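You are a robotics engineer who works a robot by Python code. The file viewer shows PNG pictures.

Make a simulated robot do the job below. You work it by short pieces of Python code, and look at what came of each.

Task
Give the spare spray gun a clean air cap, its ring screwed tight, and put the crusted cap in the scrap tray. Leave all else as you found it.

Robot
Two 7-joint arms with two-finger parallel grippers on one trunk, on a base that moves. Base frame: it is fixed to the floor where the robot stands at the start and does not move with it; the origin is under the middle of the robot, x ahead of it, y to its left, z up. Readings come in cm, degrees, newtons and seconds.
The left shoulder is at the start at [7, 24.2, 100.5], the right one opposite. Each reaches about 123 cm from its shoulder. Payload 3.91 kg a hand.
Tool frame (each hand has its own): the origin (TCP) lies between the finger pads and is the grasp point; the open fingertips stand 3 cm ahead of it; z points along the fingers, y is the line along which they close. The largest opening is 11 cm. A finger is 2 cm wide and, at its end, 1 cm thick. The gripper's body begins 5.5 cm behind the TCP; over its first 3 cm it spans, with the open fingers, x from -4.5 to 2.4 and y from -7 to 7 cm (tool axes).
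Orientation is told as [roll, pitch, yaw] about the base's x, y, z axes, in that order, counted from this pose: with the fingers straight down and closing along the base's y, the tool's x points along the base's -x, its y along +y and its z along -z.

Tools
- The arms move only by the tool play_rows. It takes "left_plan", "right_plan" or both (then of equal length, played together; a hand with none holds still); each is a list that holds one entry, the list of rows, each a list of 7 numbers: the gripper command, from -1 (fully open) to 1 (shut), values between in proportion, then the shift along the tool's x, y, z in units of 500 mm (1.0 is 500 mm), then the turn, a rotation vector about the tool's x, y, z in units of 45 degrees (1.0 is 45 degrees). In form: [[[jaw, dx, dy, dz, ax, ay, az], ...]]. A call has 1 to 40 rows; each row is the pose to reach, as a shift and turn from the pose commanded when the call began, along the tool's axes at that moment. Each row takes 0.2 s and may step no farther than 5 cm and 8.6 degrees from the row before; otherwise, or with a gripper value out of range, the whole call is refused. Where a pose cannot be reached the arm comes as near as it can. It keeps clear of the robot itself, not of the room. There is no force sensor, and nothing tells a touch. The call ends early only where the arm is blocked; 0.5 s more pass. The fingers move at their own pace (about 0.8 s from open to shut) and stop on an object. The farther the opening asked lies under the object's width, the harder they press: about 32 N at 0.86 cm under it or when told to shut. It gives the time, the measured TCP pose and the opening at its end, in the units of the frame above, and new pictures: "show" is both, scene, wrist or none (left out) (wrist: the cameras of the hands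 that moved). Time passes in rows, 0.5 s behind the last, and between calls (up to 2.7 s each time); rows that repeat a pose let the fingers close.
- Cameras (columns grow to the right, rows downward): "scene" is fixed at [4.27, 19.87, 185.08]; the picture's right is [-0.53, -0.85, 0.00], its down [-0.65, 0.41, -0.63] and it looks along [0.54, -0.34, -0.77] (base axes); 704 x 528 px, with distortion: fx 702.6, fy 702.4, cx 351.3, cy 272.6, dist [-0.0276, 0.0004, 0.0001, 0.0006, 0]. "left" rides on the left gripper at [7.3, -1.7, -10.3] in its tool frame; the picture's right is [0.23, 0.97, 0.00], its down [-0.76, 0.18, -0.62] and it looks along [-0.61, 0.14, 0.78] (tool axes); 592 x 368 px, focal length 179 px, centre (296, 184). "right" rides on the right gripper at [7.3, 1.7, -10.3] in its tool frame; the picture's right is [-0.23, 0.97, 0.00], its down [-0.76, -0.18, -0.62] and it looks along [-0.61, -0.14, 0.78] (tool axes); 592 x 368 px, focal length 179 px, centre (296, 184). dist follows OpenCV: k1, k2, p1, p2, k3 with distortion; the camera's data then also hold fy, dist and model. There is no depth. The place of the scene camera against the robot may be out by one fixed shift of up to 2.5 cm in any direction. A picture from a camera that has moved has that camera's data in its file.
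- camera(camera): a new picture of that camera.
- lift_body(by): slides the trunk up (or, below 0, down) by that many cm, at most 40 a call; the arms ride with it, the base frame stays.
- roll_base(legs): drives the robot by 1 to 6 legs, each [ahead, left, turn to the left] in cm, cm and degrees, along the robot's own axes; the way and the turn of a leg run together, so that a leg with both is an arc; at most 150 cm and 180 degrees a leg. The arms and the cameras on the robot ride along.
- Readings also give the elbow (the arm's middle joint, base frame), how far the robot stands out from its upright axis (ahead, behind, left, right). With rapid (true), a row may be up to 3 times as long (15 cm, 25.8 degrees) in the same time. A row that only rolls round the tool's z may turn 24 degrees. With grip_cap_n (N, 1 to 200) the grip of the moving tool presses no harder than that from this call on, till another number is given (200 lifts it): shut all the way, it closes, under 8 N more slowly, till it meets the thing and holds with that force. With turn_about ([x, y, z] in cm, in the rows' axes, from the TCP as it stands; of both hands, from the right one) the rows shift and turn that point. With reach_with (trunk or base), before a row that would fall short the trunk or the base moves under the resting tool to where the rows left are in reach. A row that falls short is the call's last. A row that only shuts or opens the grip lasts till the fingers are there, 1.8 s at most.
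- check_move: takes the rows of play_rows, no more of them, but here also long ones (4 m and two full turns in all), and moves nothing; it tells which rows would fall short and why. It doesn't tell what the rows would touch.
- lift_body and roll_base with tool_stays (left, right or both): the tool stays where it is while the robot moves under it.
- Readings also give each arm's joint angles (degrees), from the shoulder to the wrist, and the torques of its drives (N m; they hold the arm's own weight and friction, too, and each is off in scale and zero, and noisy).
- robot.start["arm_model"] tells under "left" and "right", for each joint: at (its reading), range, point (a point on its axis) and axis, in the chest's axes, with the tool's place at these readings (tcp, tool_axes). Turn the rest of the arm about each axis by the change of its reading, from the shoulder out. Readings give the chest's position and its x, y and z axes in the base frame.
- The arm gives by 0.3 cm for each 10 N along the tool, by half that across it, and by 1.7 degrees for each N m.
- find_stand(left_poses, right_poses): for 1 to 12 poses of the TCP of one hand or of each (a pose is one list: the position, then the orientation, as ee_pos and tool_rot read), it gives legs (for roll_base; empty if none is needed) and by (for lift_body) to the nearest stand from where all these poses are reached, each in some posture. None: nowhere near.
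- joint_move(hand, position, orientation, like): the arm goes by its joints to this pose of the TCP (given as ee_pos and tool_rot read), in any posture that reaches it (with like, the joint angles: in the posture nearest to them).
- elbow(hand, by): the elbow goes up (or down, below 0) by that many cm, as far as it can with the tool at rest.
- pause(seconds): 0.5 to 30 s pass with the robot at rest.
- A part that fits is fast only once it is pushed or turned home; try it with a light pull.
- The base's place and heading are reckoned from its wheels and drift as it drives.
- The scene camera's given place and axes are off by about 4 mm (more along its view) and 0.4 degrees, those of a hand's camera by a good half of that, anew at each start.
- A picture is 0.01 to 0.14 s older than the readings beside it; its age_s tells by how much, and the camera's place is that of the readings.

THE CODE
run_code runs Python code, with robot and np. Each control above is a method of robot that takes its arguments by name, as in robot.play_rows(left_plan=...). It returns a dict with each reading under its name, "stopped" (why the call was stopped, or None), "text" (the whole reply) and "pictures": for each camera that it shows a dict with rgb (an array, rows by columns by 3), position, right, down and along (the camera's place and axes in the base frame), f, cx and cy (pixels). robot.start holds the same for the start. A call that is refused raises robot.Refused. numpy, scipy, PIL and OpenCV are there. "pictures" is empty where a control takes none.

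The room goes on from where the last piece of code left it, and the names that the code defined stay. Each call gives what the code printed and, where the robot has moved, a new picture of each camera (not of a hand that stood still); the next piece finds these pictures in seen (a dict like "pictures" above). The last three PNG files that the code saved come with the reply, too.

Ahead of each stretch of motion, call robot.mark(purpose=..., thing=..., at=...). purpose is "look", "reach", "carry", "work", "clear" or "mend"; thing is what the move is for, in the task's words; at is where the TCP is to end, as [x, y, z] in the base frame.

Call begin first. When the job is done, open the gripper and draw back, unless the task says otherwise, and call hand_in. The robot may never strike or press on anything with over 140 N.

Request:
begin()

```text
The code runs in /workdir/runs/start0.
time_s: 0.0
left_ee_pos: [75.04, 0.29, 99.91]
left_tool_rot: [0.1, -0.1, 0.0]
left_width: 11.0
left_joint angles: [91.0, 25.8, -70.5, 98.5, -86.4, 109.4, -106.6]
left_joint torques: [47.14, -2.73, 22.89, -5.91, 0.89, -0.39, -0.25]
left_elbow: [57.21, 44.52, 102.36]
right_ee_pos: [57.16, -46.95, 102.27]
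right_tool_rot: [0.0, 0.1, 0.0]
right_width: 11.01
right_joint angles: [78.4, 76.7, -50.5, 120.6, -77.6, 115.3, -134.3]
right_joint torques: [26.83, 9.37, 18.18, -4.86, 0.01, 0.47, -0.04]
right_elbow: [22.19, -75.97, 99.84]
trunk travel left (down, up): [-45.0, 49.0]
robot x, y, heading: [-0.04, -0.3, 0.3]
stands out: [80.7, 27.0, 53.1, 85.6]
chest position: [0.86, -0.29, 100.35]
chest axes: [[1.0, 0.0, -0.0088], [0.0, 1.0, 0.0031], [0.0088, -0.0031, 1.0]]
at 0 s; pictures: scene, right, left
```

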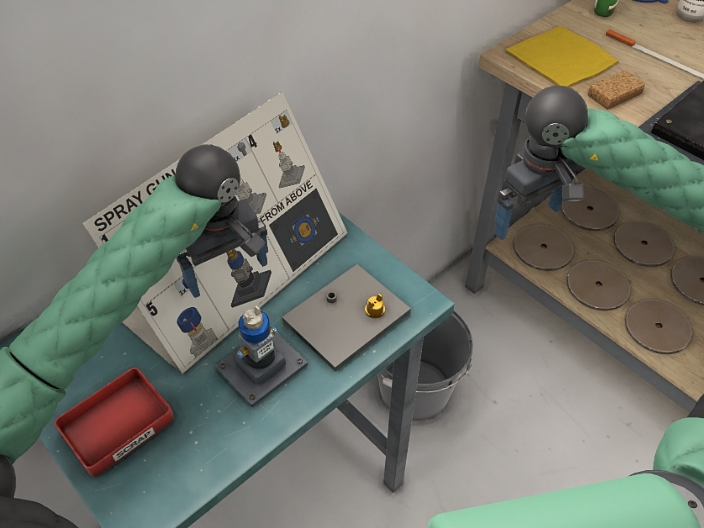

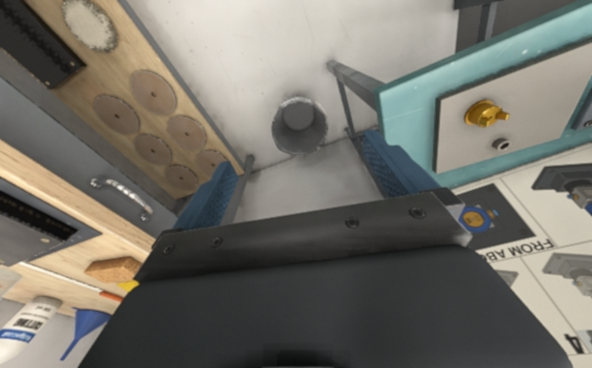

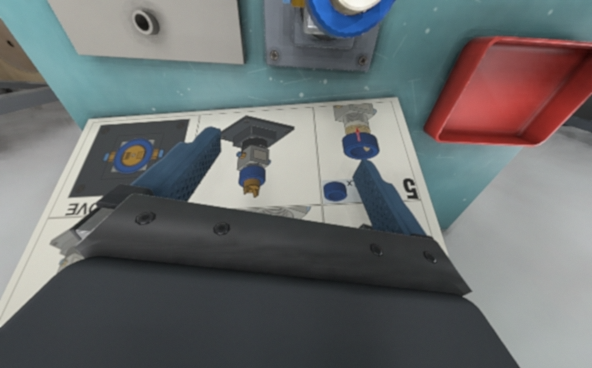

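```python
from PIL import Image
import cv2
print(robot.start.keys())
P=robot.start['pictures']
for k,v in P.items():
    print(k,{a:b for a,b in v.items() if a!='rgb'})
def save(img,name,box=None,s=1):
    im=Image.fromarray(np.asarray(img).astype(np.uint8))
    if box: im=im.crop(box)
    im=im.resize((int(im.width*s),int(im.height*s)),Image.LANCZOS)
    im.save(name)
save(P['scene']['rgb'],'a.png',(70,80,360,390),4)
save(P['scene']['rgb'],'b.png',(200,250,430,420),6)
save(P['left']['rgb'][::-1,::-1],'c.png',None,2.5)
print(robot.start['arm_model'])
```

```text
dict_keys(['stopped', 'text', 'time_s', 'left_ee_pos', 'left_tool_rot', 'left_width', 'left_joint angles', 'left_joint torques', 'left_elbow', 'right_ee_pos', 'right_tool_rot', 'right_width', 'right_joint angles', 'right_joint torques', 'right_elbow', 'trunk travel left (down, up)', 'robot x, y, heading', 'stands out', 'chest position', 'chest axes', 'pictures', 'arm_model'])
scene {'position': array([  4.27,  19.87, 185.08]), 'right': array([-0.533 , -0.8461,  0.    ]), 'down': array([-0.6541,  0.4121, -0.6343]), 'along': array([ 0.5367, -0.3381, -0.7731]), 'f': 702.6, 'cx': 351.3, 'cy': 272.6, 'fy': 702.4, 'dist': array([-0.0276,  0.0004,  0.0001,  0.0006,  0.    ]), 'model': 'radial', 'age_s': 0.045}
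right {'position': array([ 49.87, -45.21, 112.6 ]), 'right': array([ 0.2276,  0.9737, -0.001 ]), 'down': array([ 0.7615, -0.1774,  0.6233]), 'along': array([ 0.6068, -0.1426, -0.782 ]), 'f': 179.0, 'cx': 296.0, 'cy': 184.0, 'age_s': 0.017}
left {'position': array([ 67.78,  -1.42, 110.22]), 'right': array([-0.2262,  0.974 ,  0.0024]), 'down': array([0.7622, 0.1755, 0.6231]), 'along': array([ 0.6065,  0.1427, -0.7821]), 'f': 179.0, 'cx': 296.0, 'cy': 184.0, 'age_s': 0.032}
{'left': {'at': [91.01, 25.78, -70.47, 98.47, -86.41, 109.36, -106.6], 'range': [[-66.0, 170.0], [-23.0, 147.0], [-147.0, 147.0], [2.0, 144.0], [-164.0, 164.0], [-115.0, 115.0], [-172.0, 172.0]], 'point': [[6.12, 15.9, 0.08], [6.12, 24.57, 0.05], [20.72, 31.62, 0.41], [56.29, 44.94, 2.55], [64.03, 31.66, 8.26], [72.99, 1.02, 19.82], [73.08, 1.0, 14.32]], 'axis': [[0.0, -1.0, 0.0031], [-0.0264, 0.0031, 0.9996], [-0.9002, -0.4349, -0.0224], [0.1702, -0.3039, -0.9374], [-0.2639, 0.9024, -0.3405], [0.9582, 0.2857, 0.0145], [-0.0167, 0.0051, 0.9998]], 'slides': [False, False, False, False, False, False, False], 'tcp': [73.31, 0.93, 0.83], 'tool_axes': [[-0.9999, -0.0001, -0.0167], [0.0, 1.0, -0.0051], [0.0167, -0.0051, -0.9998]]}, 'right': {'at': [78.43, 76.69, -50.5, 120.59, -77.62, 115.28, -134.3], 'range': [[-66.0, 170.0], [-23.0, 147.0], [-147.0, 147.0], [2.0, 144.0], [-164.0, 164.0], [-115.0, 115.0], [-172.0, 172.0]], 'point': [[6.12, -15.27, 0.18], [6.12, -23.93, 0.2], [9.78, -39.72, -0.46], [21.52, -75.91, -0.24], [33.84, -68.3, 7.46], [55.04, -46.25, 22.18], [55.13, -46.28, 16.68]], 'axis': [[0.0, -1.0, 0.0031], [-0.192, -0.0031, -0.9814], [0.2258, -0.9733, -0.0411], [-0.4593, -0.1436, 0.8766], [0.6246, 0.6495, 0.4337], [-0.7154, 0.6985, -0.0158], [0.0165, -0.0058, -0.9998]], 'slides': [False, False,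 False, False, False, False, False], 'tcp': [55.36, -46.36, 3.18], 'tool_axes': [[-0.9999, 0.0001, -0.0165], [0.0002, 1.0, -0.0058], [0.0165, -0.0058, -0.9998]]}}
at 0 s; pictures: a.png, b.png, c.png
```

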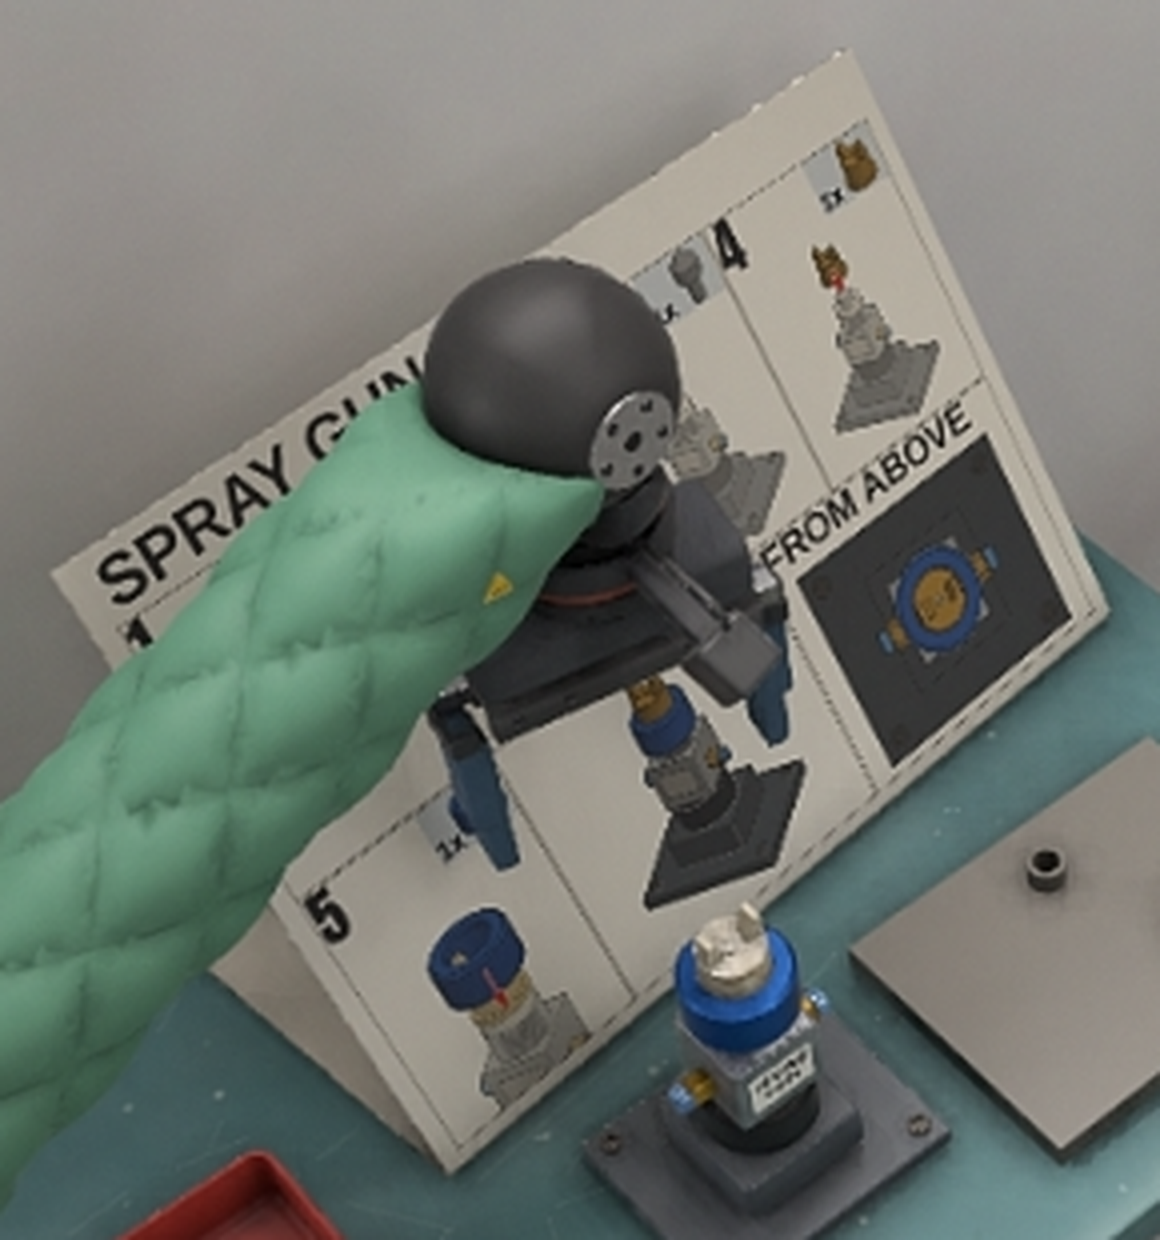

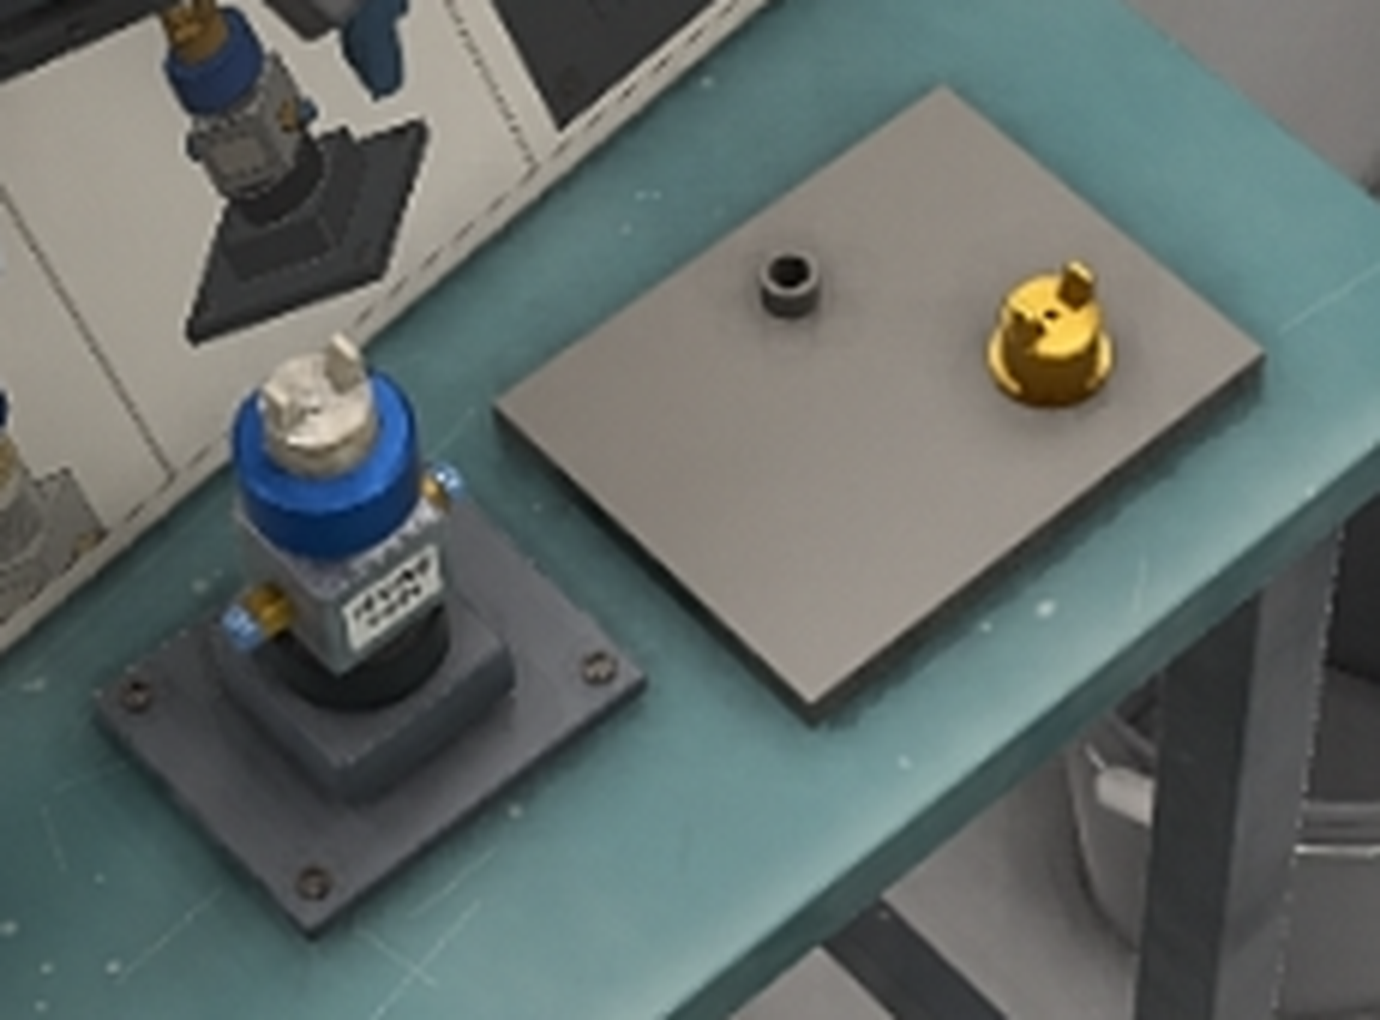

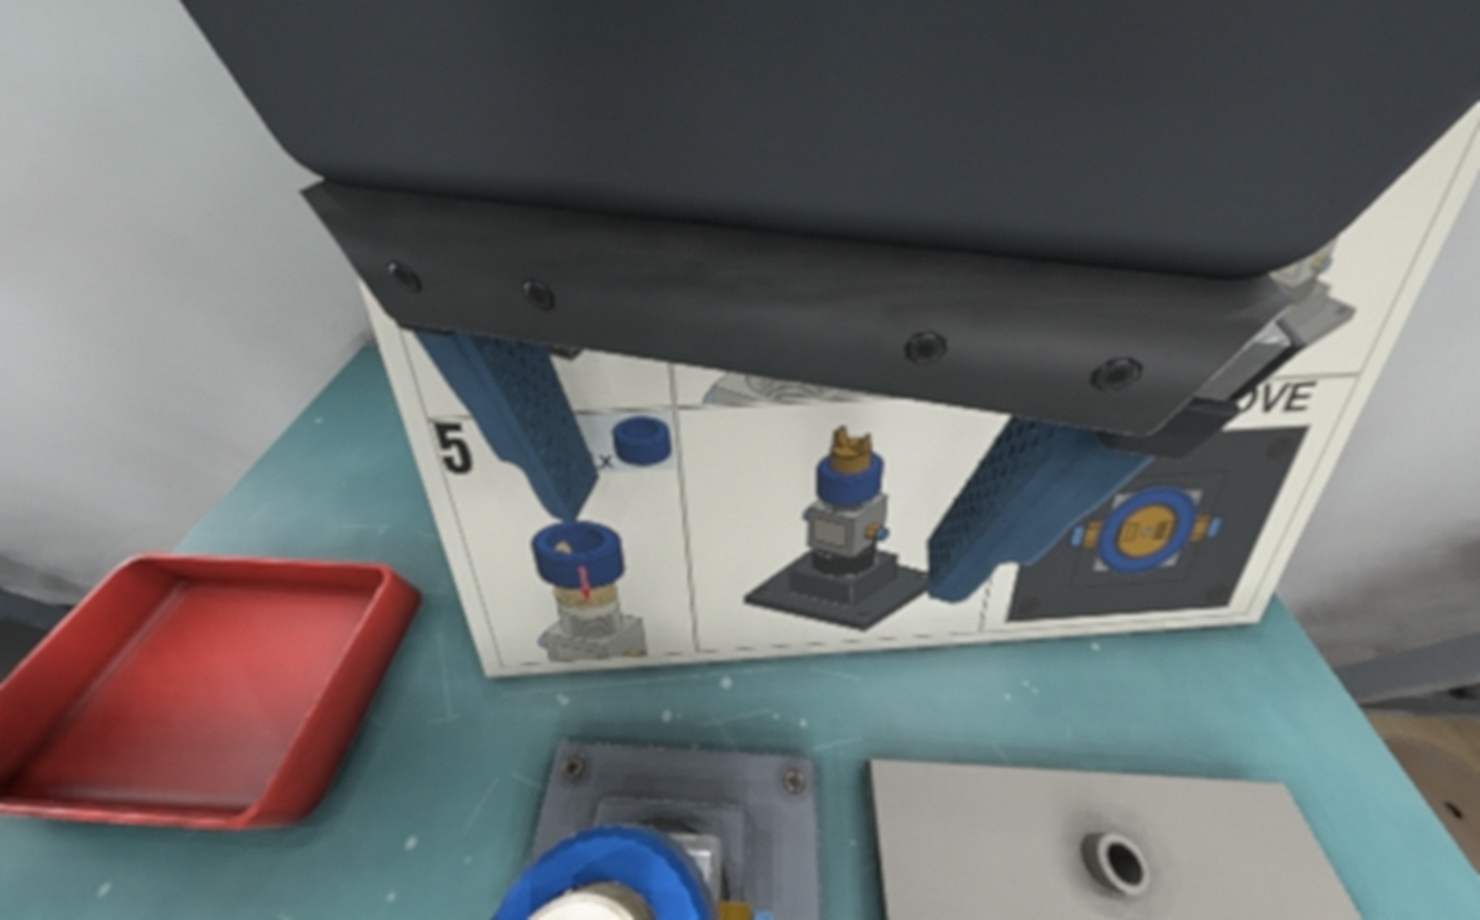

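```python
from scipy.spatial.transform import Rotation as Rot
def ray(c,u,v):
    fy=c.get('fy',c['f'])
    if 'dist' in c and c['dist'] is not None:
        K=np.array([[c['f'],0,c['cx']],[0,fy,c['cy']],[0,0,1]])
        x,y=cv2.undistortPoints(np.array([[[u,v]]],float),K,np.array(c['dist'],float))[0,0]
    else:
        x=(u-c['cx'])/c['f'];y=(v-c['cy'])/fy
    d=x*np.array(c['right'])+y*np.array(c['down'])+np.array(c['along'])
    return np.array(c['position'],float),d/np.linalg.norm(d)
def proj(c,p):
    q=np.array(p,float)-np.array(c['position'])
    x=q@np.array(c['right']);y=q@np.array(c['down']);z=q@np.array(c['along'])
    x=x/z;y=y/z
    if 'dist' in c and c['dist'] is not None:
        k1,k2,p1,p2,k3=c['dist'];r2=x*x+y*y
        s=1+k1*r2+k2*r2*r2
        x,y=x*s+2*p1*x*y+p2*(r2+2*x*x),y*s+p1*(r2+2*y*y)+2*p2*x*y
    return np.array([c['cx']+c['f']*x,c['cy']+c.get('fy',c['f'])*y]).T
def onz(c,u,v,z):
    o,d=ray(c,u,v);return o+d*(z-o[2])/d[2]
def tri(*obs):
    A=np.zeros((3,3));b=np.zeros(3);R=[]
    for c,u,v in obs:
        o,d=ray(c,u,v);M=np.eye(3)-np.outer(d,d);A+=M;b+=M@o;R.append((o,M))
    p=np.linalg.solve(A,b)
    return p,[round(float(np.linalg.norm(M@(p-o))),2) for o,M in R]
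np.set_printoptions(precision=2,suppress=True)
def grid(img,name,box,s,step=10):
    from PIL import ImageDraw
    im=Image.fromarray(np.asarray(img).astype(np.uint8)).crop(box)
    im=im.resize((int(im.width*s),int(im.height*s)),Image.BICUBIC)
    d=ImageDraw.Draw(im)
    for x in range((box[0]//step+1)*step,box[2],step):
        X=(x-box[0]+.5)*s; d.line([(X,0),(X,8)],fill=(255,255,0)); d.text((X+2,8),str(x),fill=(255,255,0))
    for y in range((box[1]//step+1)*step,box[3],step):
        Y=(y-box[1]+.5)*s; d.line([(0,Y),(8,Y)],fill=(255,255,0)); d.text((10,Y-4),str(y),fill=(255,255,0))
    for x in range((box[0]//step+1)*step,box[2],step):
        for y in range((box[1]//step+1)*step,box[3],step):
            X=(x-box[0]+.5)*s;Y=(y-box[1]+.5)*s
            d.ellipse([X-1,Y-1,X+1,Y+1],fill=(255,0,255))
    im.save(name)
grid(P['right']['rgb'],'a.png',(420,30,592,200),7)
grid(P['left']['rgb'],'b.png',(60,0,420,130),4,20)
grid(P['scene']['rgb'],'c.png',(200,250,430,420),6)
```

```text
at 0 s; pictures: a.png, b.png, c.png
```

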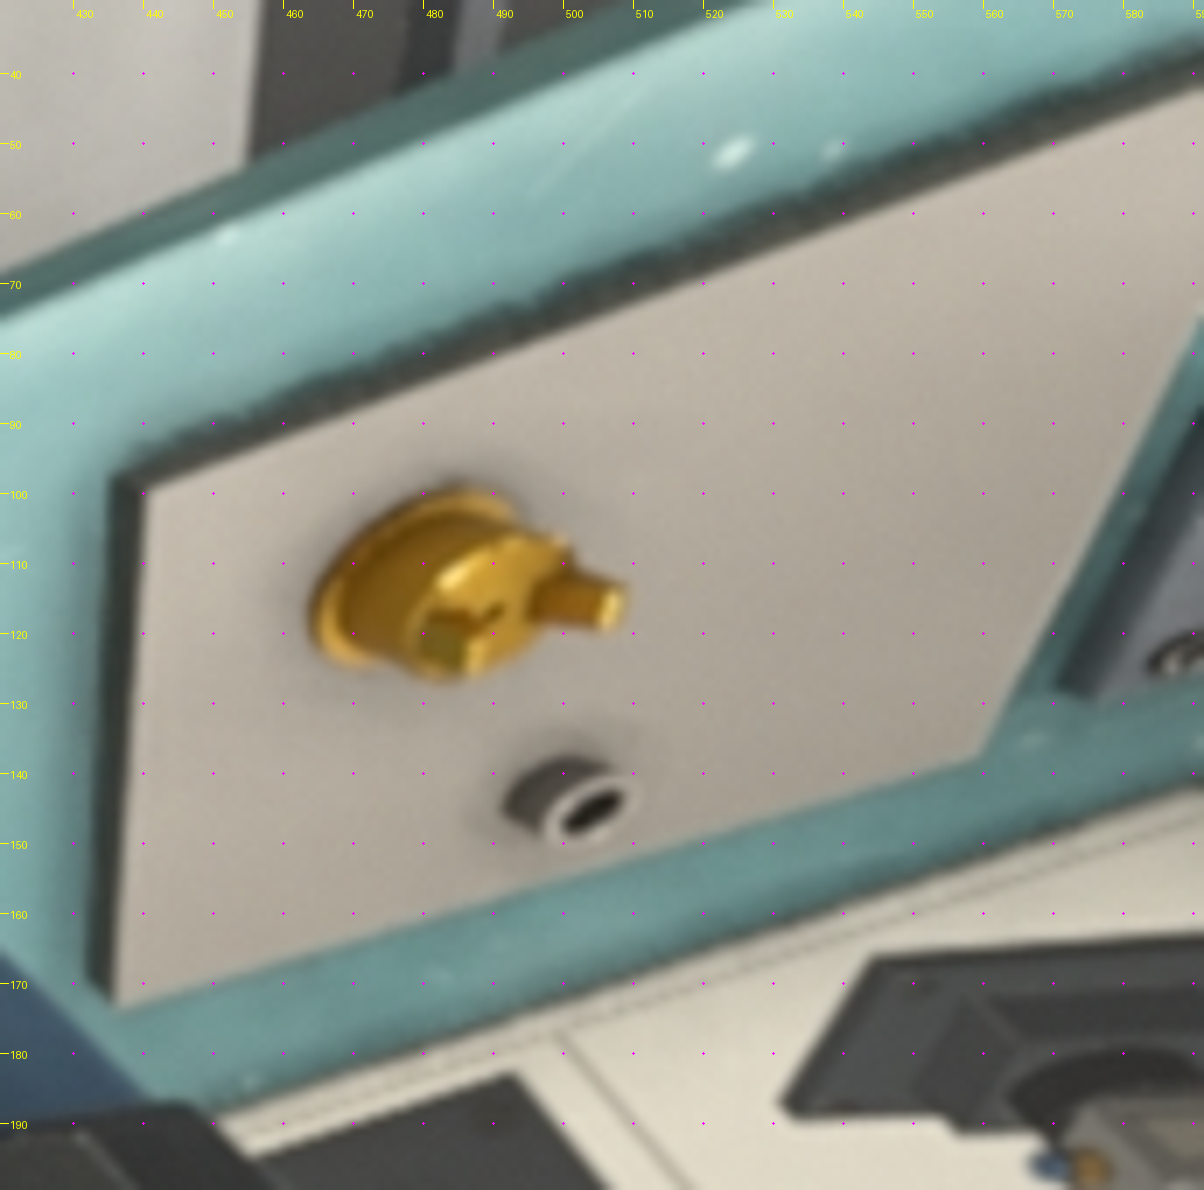

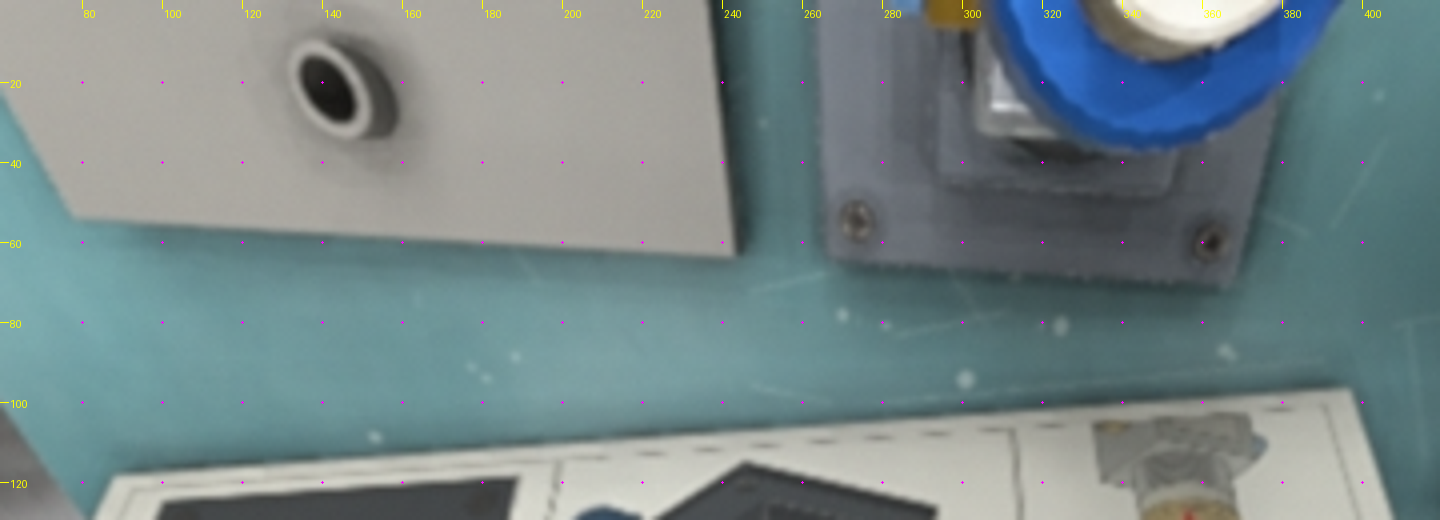

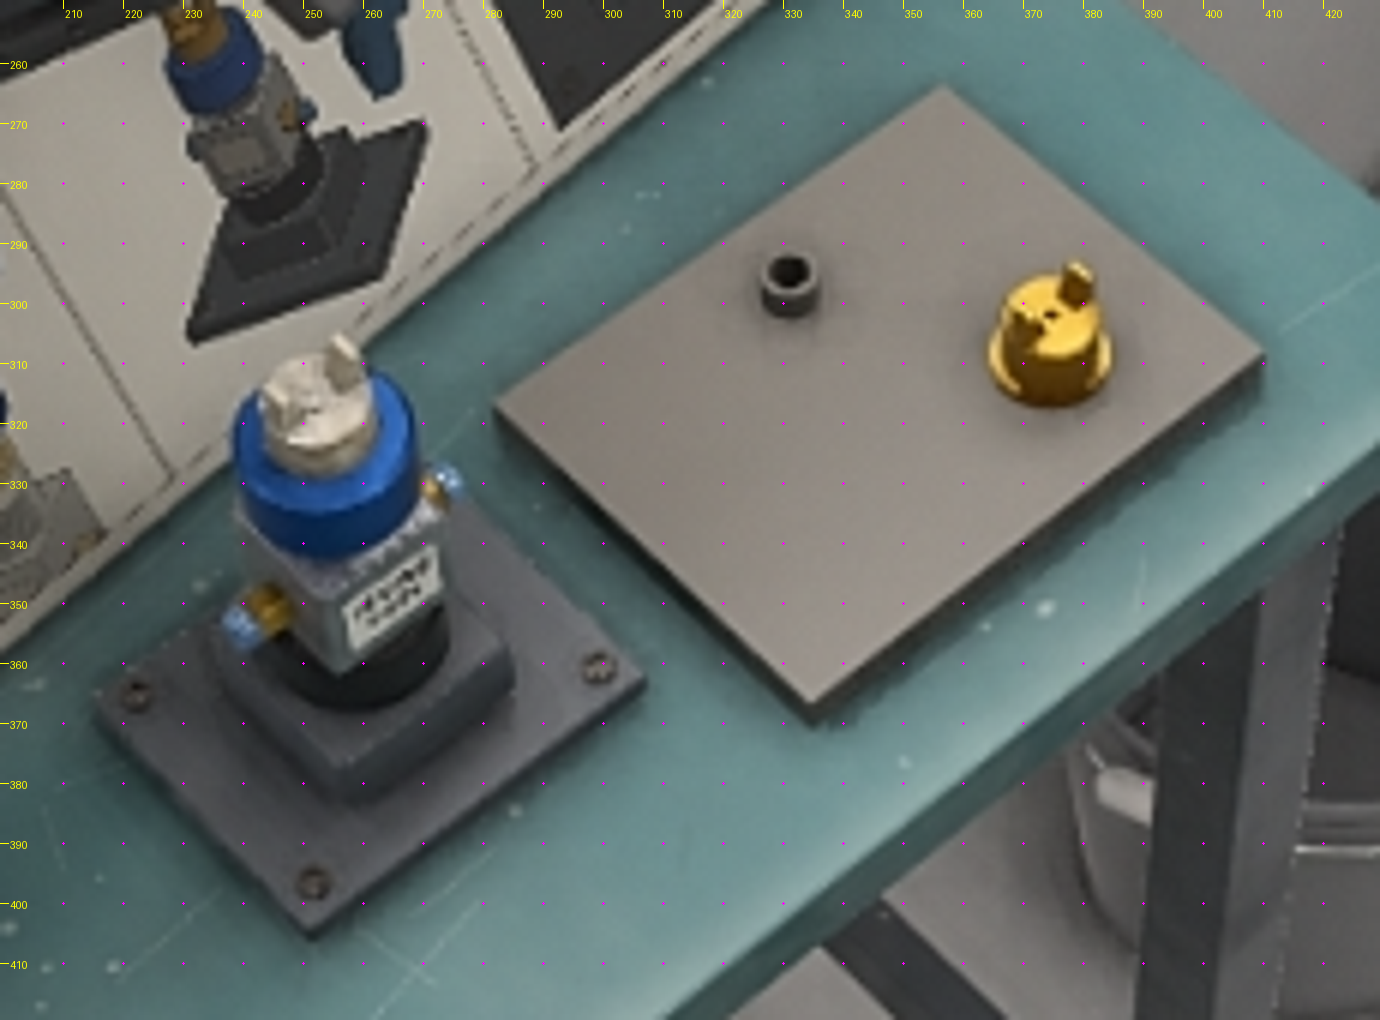

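```python
S,L,R=P['scene'],P['left'],P['right']
pts={
'matfarL':[(S,281.5,316.5),(L,243.5,63),(R,559.5,137.5)],
'matfarR':[(S,356.5,263.5),(L,77.5,53.5),(R,435.5,173.5)],
'tube':[(S,331,294.5),(L,141.5,21.5),(R,504,145.3)],
'matnearR':[(S,410,308.3),(R,440.5,99.5)],
'caphole':[(S,374.4,301.8),(R,489.5,117)],
'screwfarL':[(S,222,365.3),(L,362,60)],
'screwfarR':[(L,273.7,54.7),(R,589,123)],
}
for k,o in pts.items():
    print(k,tri(*o), tri(*o[1:]) if len(o)==3 else '')
```

```text
matfarL (array([71.  , -7.33, 85.92]), [0.62, 0.62, 0.11]) (array([71.11, -6.84, 85.47]), [0.1, 0.1])
matfarR (array([ 74.17, -24.93,  85.91]), [0.5, 0.35, 0.24]) (array([ 74.21, -24.63,  85.69]), [0.04, 0.04])
tube (array([ 69.68, -16.71,  87.07]), [0.59, 0.49, 0.16]) (array([ 69.71, -16.32,  86.78]), [0.03, 0.03])
matnearR (array([ 60.36, -27.59,  86.53]), [0.06, 0.06]) 
caphole (array([ 63.41, -22.15,  88.69]), [0.16, 0.16]) 
screwfarL (array([67.45,  5.55, 86.84]), [0.42, 0.42]) 
screwfarR (array([69.58, -3.6 , 85.2 ]), [0.1, 0.1])
at 0 s; pictures: none, as the robot has not moved
```

```python
from scipy.optimize import least_squares
def shifted(c,d):
    c=dict(c);c['position']=np.array(c['position'])+d;return c
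def res(d):
    r=[]
    for k in ['matfarL','matfarR','tube']:
        o=pts[k];p=tri(*o[1:])[0]
        r+=list(proj(shifted(S,d),p)-np.array(o[0][1:]))
    return np.r_[r,0.5*d]
f=least_squares(res,np.zeros(3));print(f.x,f.fun)
dS=f.x;S2=shifted(S,dS)
for k,o in pts.items():
    o2=[(S2 if c is S else c,u,v) for c,u,v in o]
    print(k,tri(*o2))
for n,(u,v) in dict(s1=(222,365.3),s2=(251.5,396.7),s3=(299,360.7)).items():
    print(n,onz(S2,u,v,85.6))
print(onz(L,273.7,54.7,85.6),onz(L,362,60,85.6))
for z in range(93,100):
    print(z,onz(S2,252,317,z),onz(S2,253.5,322,z))
```

```text
[-0.93  1.38  0.74] [-0.5   0.15  0.38 -0.29  0.11  0.16 -0.47  0.69  0.37]
matfarL (array([71.1 , -6.88, 85.49]), [0.05, 0.11, 0.1])
matfarR (array([ 74.22, -24.59,  85.67]), [0.05, 0.07, 0.03])
tube (array([ 69.72, -16.32,  86.79]), [0.02, 0.04, 0.02])
matnearR (array([ 60.57, -27.02,  85.6 ]), [0.1, 0.1])
caphole (array([ 63.64, -21.48,  87.88]), [0.03, 0.03])
screwfarL (array([67.65,  6.32, 85.39]), [0.05, 0.05])
screwfarR (array([69.58, -3.6 , 85.2 ]), [0.1, 0.1])
s1 [67.49  6.32 85.6 ]
s2 [59.58  4.86 85.6 ]
s3 [61.44 -5.   85.6 ]
[69.46 -3.53 85.6 ] [67.68  6.3  85.6 ]
93 [68.48 -0.7  93.  ] [67.46 -0.45 93.  ]
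94 [67.78 -0.47 94.  ] [66.77 -0.22 94.  ]
95 [67.08 -0.23 95.  ] [66.08  0.01 95.  ]
96 [66.37  0.01 96.  ] [65.39  0.25 96.  ]
97 [65.67  0.24 97.  ] [64.7   0.48 97.  ]
98 [64.97  0.48 98.  ] [64.01  0.71 98.  ]
99 [64.27  0.71 99.  ] [63.32  0.95 99.  ]
at 0 s; pictures: none, as the robot has not moved
```

```python
from PIL import ImageDraw
def circ(c,r,z,n=72):
    t=np.linspace(0,2*np.pi,n+1);return np.c_[c[0]+r*np.cos(t),c[1]+r*np.sin(t),np.full(n+1,z)]
def over(c,name,box,s,curves,img=None):
    im=Image.fromarray(np.asarray(c['rgb'] if img is None else img).astype(np.uint8)).crop(box)
    im=im.resize((int(im.width*s),int(im.height*s)),Image.BICUBIC)
    d=ImageDraw.Draw(im)
    cols=[(255,0,0),(0,255,0),(255,255,0),(255,0,255),(0,255,255),(255,128,0),(255,255,255)]
    for i,cv in enumerate(curves):
        uv=np.atleast_2d(proj(c,cv));q=[((u-box[0]+.5)*s,(v-box[1]+.5)*s) for u,v in uv]
        if len(q)==1: d.ellipse([q[0][0]-3,q[0][1]-3,q[0][0]+3,q[0][1]+3],outline=cols[i%7])
        else: d.line(q,fill=cols[i%7])
    if name: im.save(name)
    return im
G=np.array([64.55,0.66])
cv=[circ(G,2.35,96.7),circ(G,2.35,94.4),circ(G,1.42,98.2)]
over(S2,'a.png',(215,295,295,385),12,cv)
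over(L,'b.png',(270,0,420,80),8,cv)
# board
for u,v in [(397,97),(88,118)]: print(onz(L,u,v,84.7))
print('tray',[onz(S2,u,v,87.5) for u,v in [(55,420),(135,367),(174,413),(93,472)]])
save(R['rgb'][::-1,::-1],'c.png',(0,0,200,250),5)
```

```text
[70.33 12.88 84.7 ]
[ 82.58 -27.93  84.7 ]
tray [array([71.07, 32.98, 87.5 ]), array([73.55, 18.83, 87.5 ]), array([62.37, 16.75, 87.5 ]), array([59.71, 30.81, 87.5 ])]
at 0 s; pictures: a.png, b.png, c.png
```

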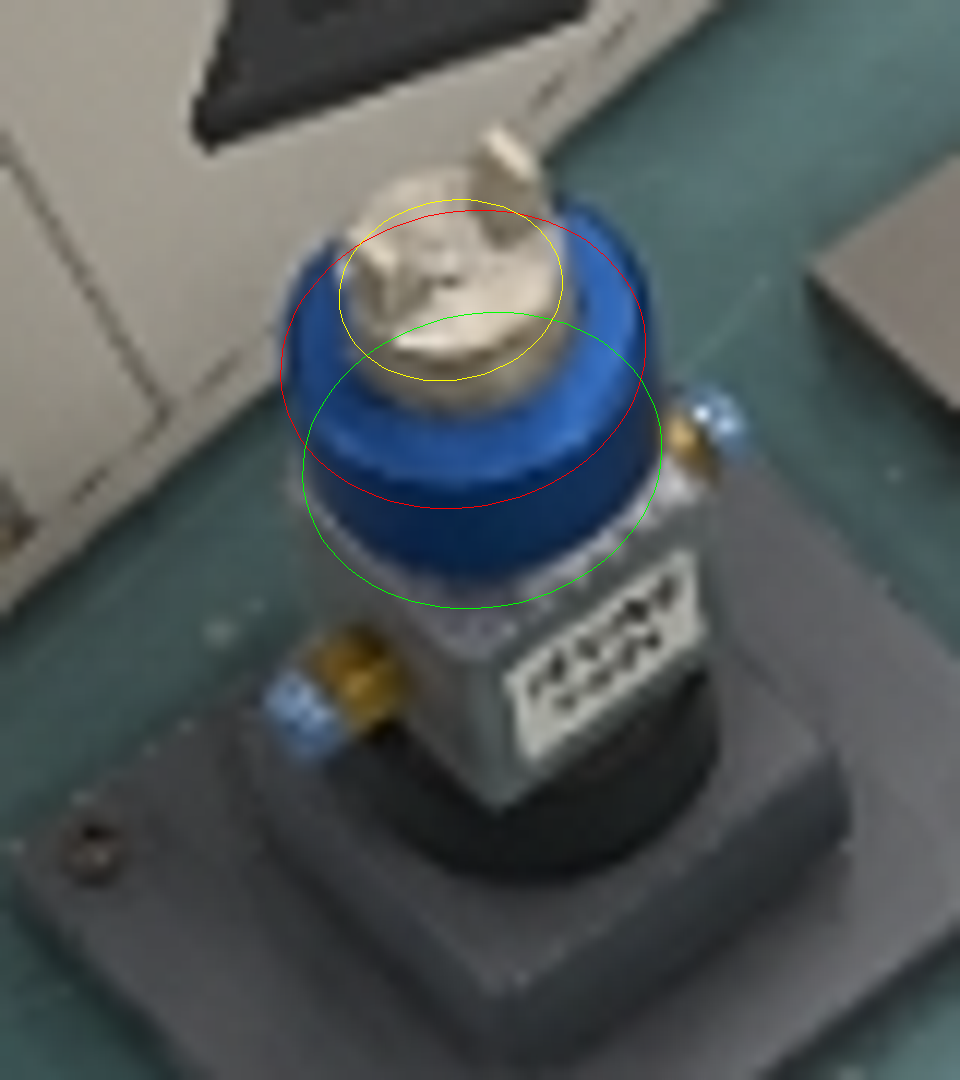

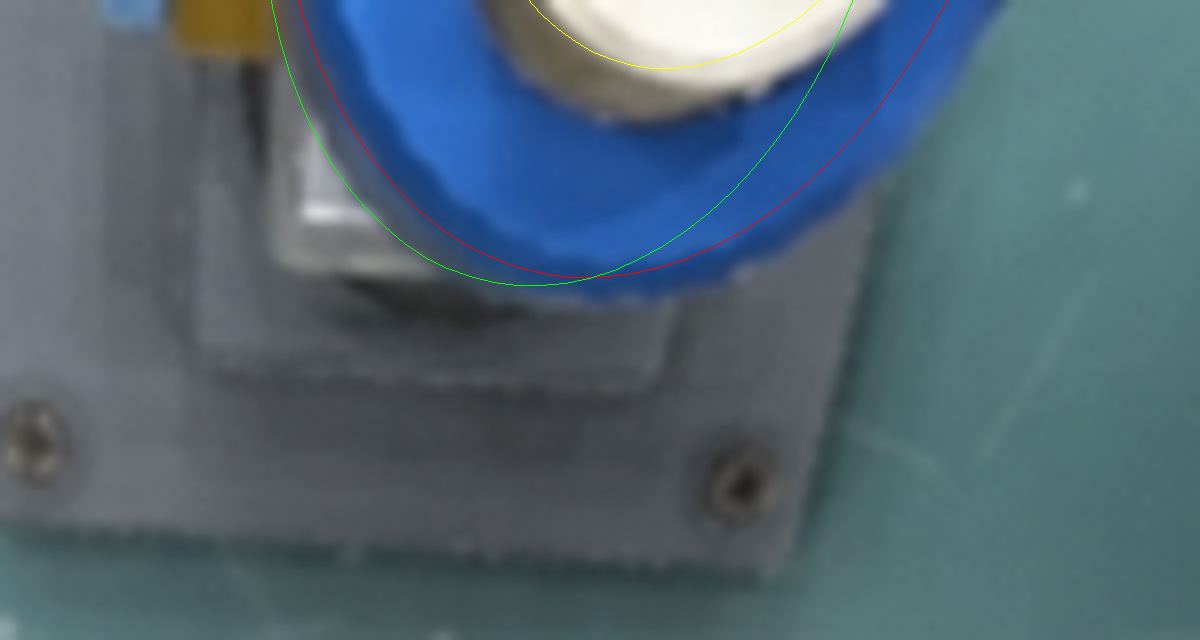

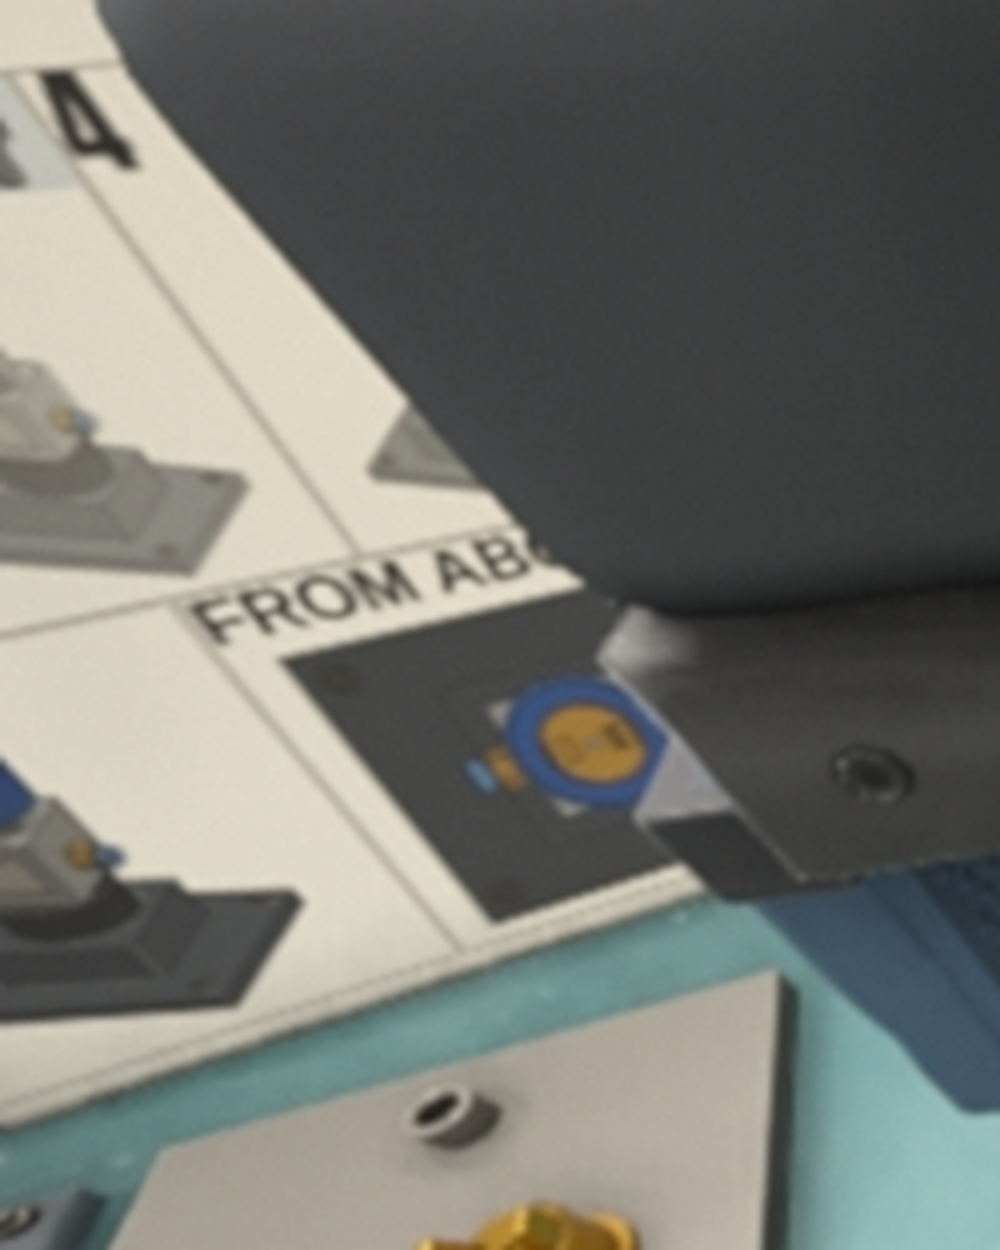

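```python
from scipy.spatial.transform import Slerp
R0=np.diag([-1.,1,-1])
def RM(rpy): return Rot.from_euler('xyz',rpy,degrees=True).as_matrix()@R0
def RPY(M): return Rot.from_matrix(M@R0.T).as_euler('xyz',degrees=True)
def jw(w): return float(np.clip(1-2*w/11,-1,1))
last=robot.start
cmd={h:dict(p=np.array(last[h+'_ee_pos'],float),rpy=np.array(last[h+'_tool_rot'],float),j=-1.) for h in('left','right')}
LOG=[]
def rows_from(h,poses):
    p0=cmd[h]['p'];M0=RM(cmd[h]['rpy']);out=[];prev=np.zeros(3)
    for p,rpy,j in poses:
        d=M0.T@(np.array(p)-p0)
        rv=Rot.from_matrix(M0.T@RM(rpy)).as_rotvec()
        a=np.linalg.norm(rv)
        if a>1e-6:
            c=[rv/a*(a+2*np.pi*k) for k in(-1,0,1)]
            rv=min(c,key=lambda x:np.linalg.norm(x-prev))
        prev=rv
        out.append([float(j)]+[float(x) for x in d/50]+[float(x) for x in np.degrees(rv)/45])
    return out
def path(h,wps,n,ease=True,start=None):
    # wps: (p,rpy,j,weight); smooth curve through the waypoints
    from scipy.interpolate import PchipInterpolator
    s=start or (cmd[h]['p'],cmd[h]['rpy'],cmd[h]['j'])
    X=[np.r_[s[0],s[1],s[2]]];T=[0]
    for w in wps:
        X.append(np.r_[w[0],w[1],w[2]]);T.append(T[-1]+(w[3] if len(w)>3 else 1))
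    X=np.array(X);T=np.array(T,float)/T[-1]
    f=PchipInterpolator(T,X,axis=0)
    u=np.arange(1,n+1)/n
    if ease: u=0.5*u+0.5*(3*u*u-2*u**3)
    return [(x[:3],x[3:6],float(np.clip(x[6],-1,1))) for x in f(u)]
def maxstep(h,poses):
    q=[(cmd[h]['p'],cmd[h]['rpy'],0)]+list(poses)
    return (max(np.linalg.norm(np.array(a[0])-np.array(b[0])) for a,b in zip(q,q[1:])),
            max(np.degrees(Rot.from_matrix(RM(a[1]).T@RM(b[1])).magnitude()) for a,b in zip(q,q[1:])))
def rep(r,hs=('left','right')):
    print('t',r['time_s'],'stopped',r['stopped'])
    for h in hs:
        print(h,'pos',r[h+'_ee_pos'],'rot',r[h+'_tool_rot'],'w',r[h+'_width'],'| cmd',cmd[h]['p'],cmd[h]['rpy'])
        print('   q',r[h+'_joint angles'],'tau',r[h+'_joint torques'],'elbow',r[h+'_elbow'])
def play(left=None,right=None,show='both',**kw):
    global last
    a={}
    if left is not None:a['left_plan']=[rows_from('left',left)]
    if right is not None:a['right_plan']=[rows_from('right',right)]
    r=robot.play_rows(show=show,**a,**kw)
    for h,ps in(('left',left),('right',right)):
        if ps is not None:
            cmd[h]=dict(p=np.array(ps[-1][0],float),rpy=np.array(ps[-1][1],float),j=ps[-1][2])
    last=r;LOG.append(r)
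    rep(r,[h for h,ps in(('left',left),('right',right)) if ps is not None])
    if r['stopped']:print(r['text'])
    return r
def check(left=None,right=None):
    a={}
    if left is not None:a['left_plan']=[rows_from('left',left)]
    if right is not None:a['right_plan']=[rows_from('right',right)]
    print(robot.check_move(**a)['text'])
G=np.array([64.6,0.9])
ps=path('left',[([69.5,0.6,103.3],[0,0,-20],jw(10)),([*G,104.5],[0,0,-45],jw(8))],9)
print(maxstep('left',ps))
check(left=ps)
robot.mark(purpose='reach',thing='ring of the spare spray gun',at=[64.6,0.9,104.5])
r=play(left=ps)
L1=r['pictures']['left'];S1=r['pictures']['scene']
print({a:b for a,b in L1.items() if a!='rgb'})
```

```text
(np.float64(1.6373603387766464), np.float64(6.405166073243542))
every row is in reach
t 3.1 stopped None
left pos [64.65, 0.84, 104.74] rot [-0.1, 0.0, -44.9] w 7.97 | cmd [ 64.6   0.9 104.5] [  0.   0. -45.]
   q [104.8, 31.0, -80.1, 110.2, -72.1, 101.5, -143.0] tau [41.05, -3.27, 22.01, -9.59, 0.99, -0.35, -0.19] elbow [53.76, 48.8, 113.35]
{'position': array([ 58.27,   4.77, 115.15]), 'right': array([0.53, 0.85, 0.  ]), 'down': array([ 0.66, -0.41,  0.62]), 'along': array([ 0.53, -0.33, -0.78]), 'f': 179.0, 'cx': 296.0, 'cy': 184.0, 'age_s': 0.035}
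at 3 s; pictures: scene, left
```

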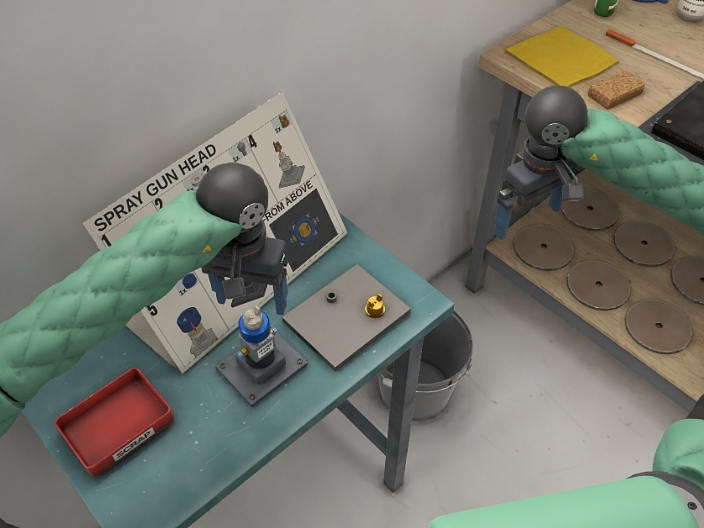

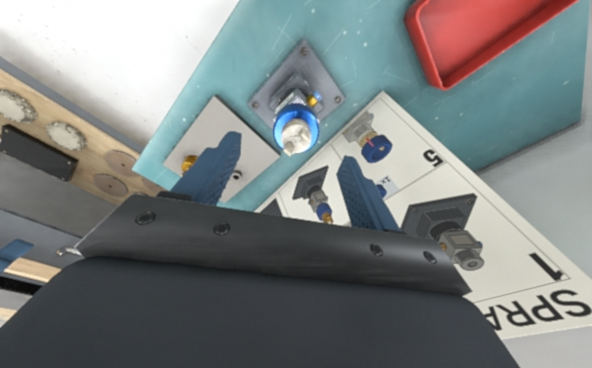

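```python
np.set_printoptions(precision=3,suppress=True)
def avg(cam,n=6):
    cs=[robot.camera(camera=cam)['pictures'][cam] for _ in range(n)]
    c=dict(cs[-1]);c['rgb']=np.mean([x['rgb'].astype(float) for x in cs],0)
    return c
t0=last['time_s']
L1b=robot.camera(camera='left');print(L1b['text'])
grid(L1['rgb'],'a.png',(240,30,355,170),9)
cv=[circ(G,2.35,97.2),circ(G,2.35,94.8),circ(G,1.42,98.7)]
over(L1,'b.png',(260,85,335,165),12,cv)
save(L1['rgb'][::-1,::-1],'c.png',(0,20,330,300),4)
```

```text
taken
at 3 s; pictures: a.png, b.png, c.png
```

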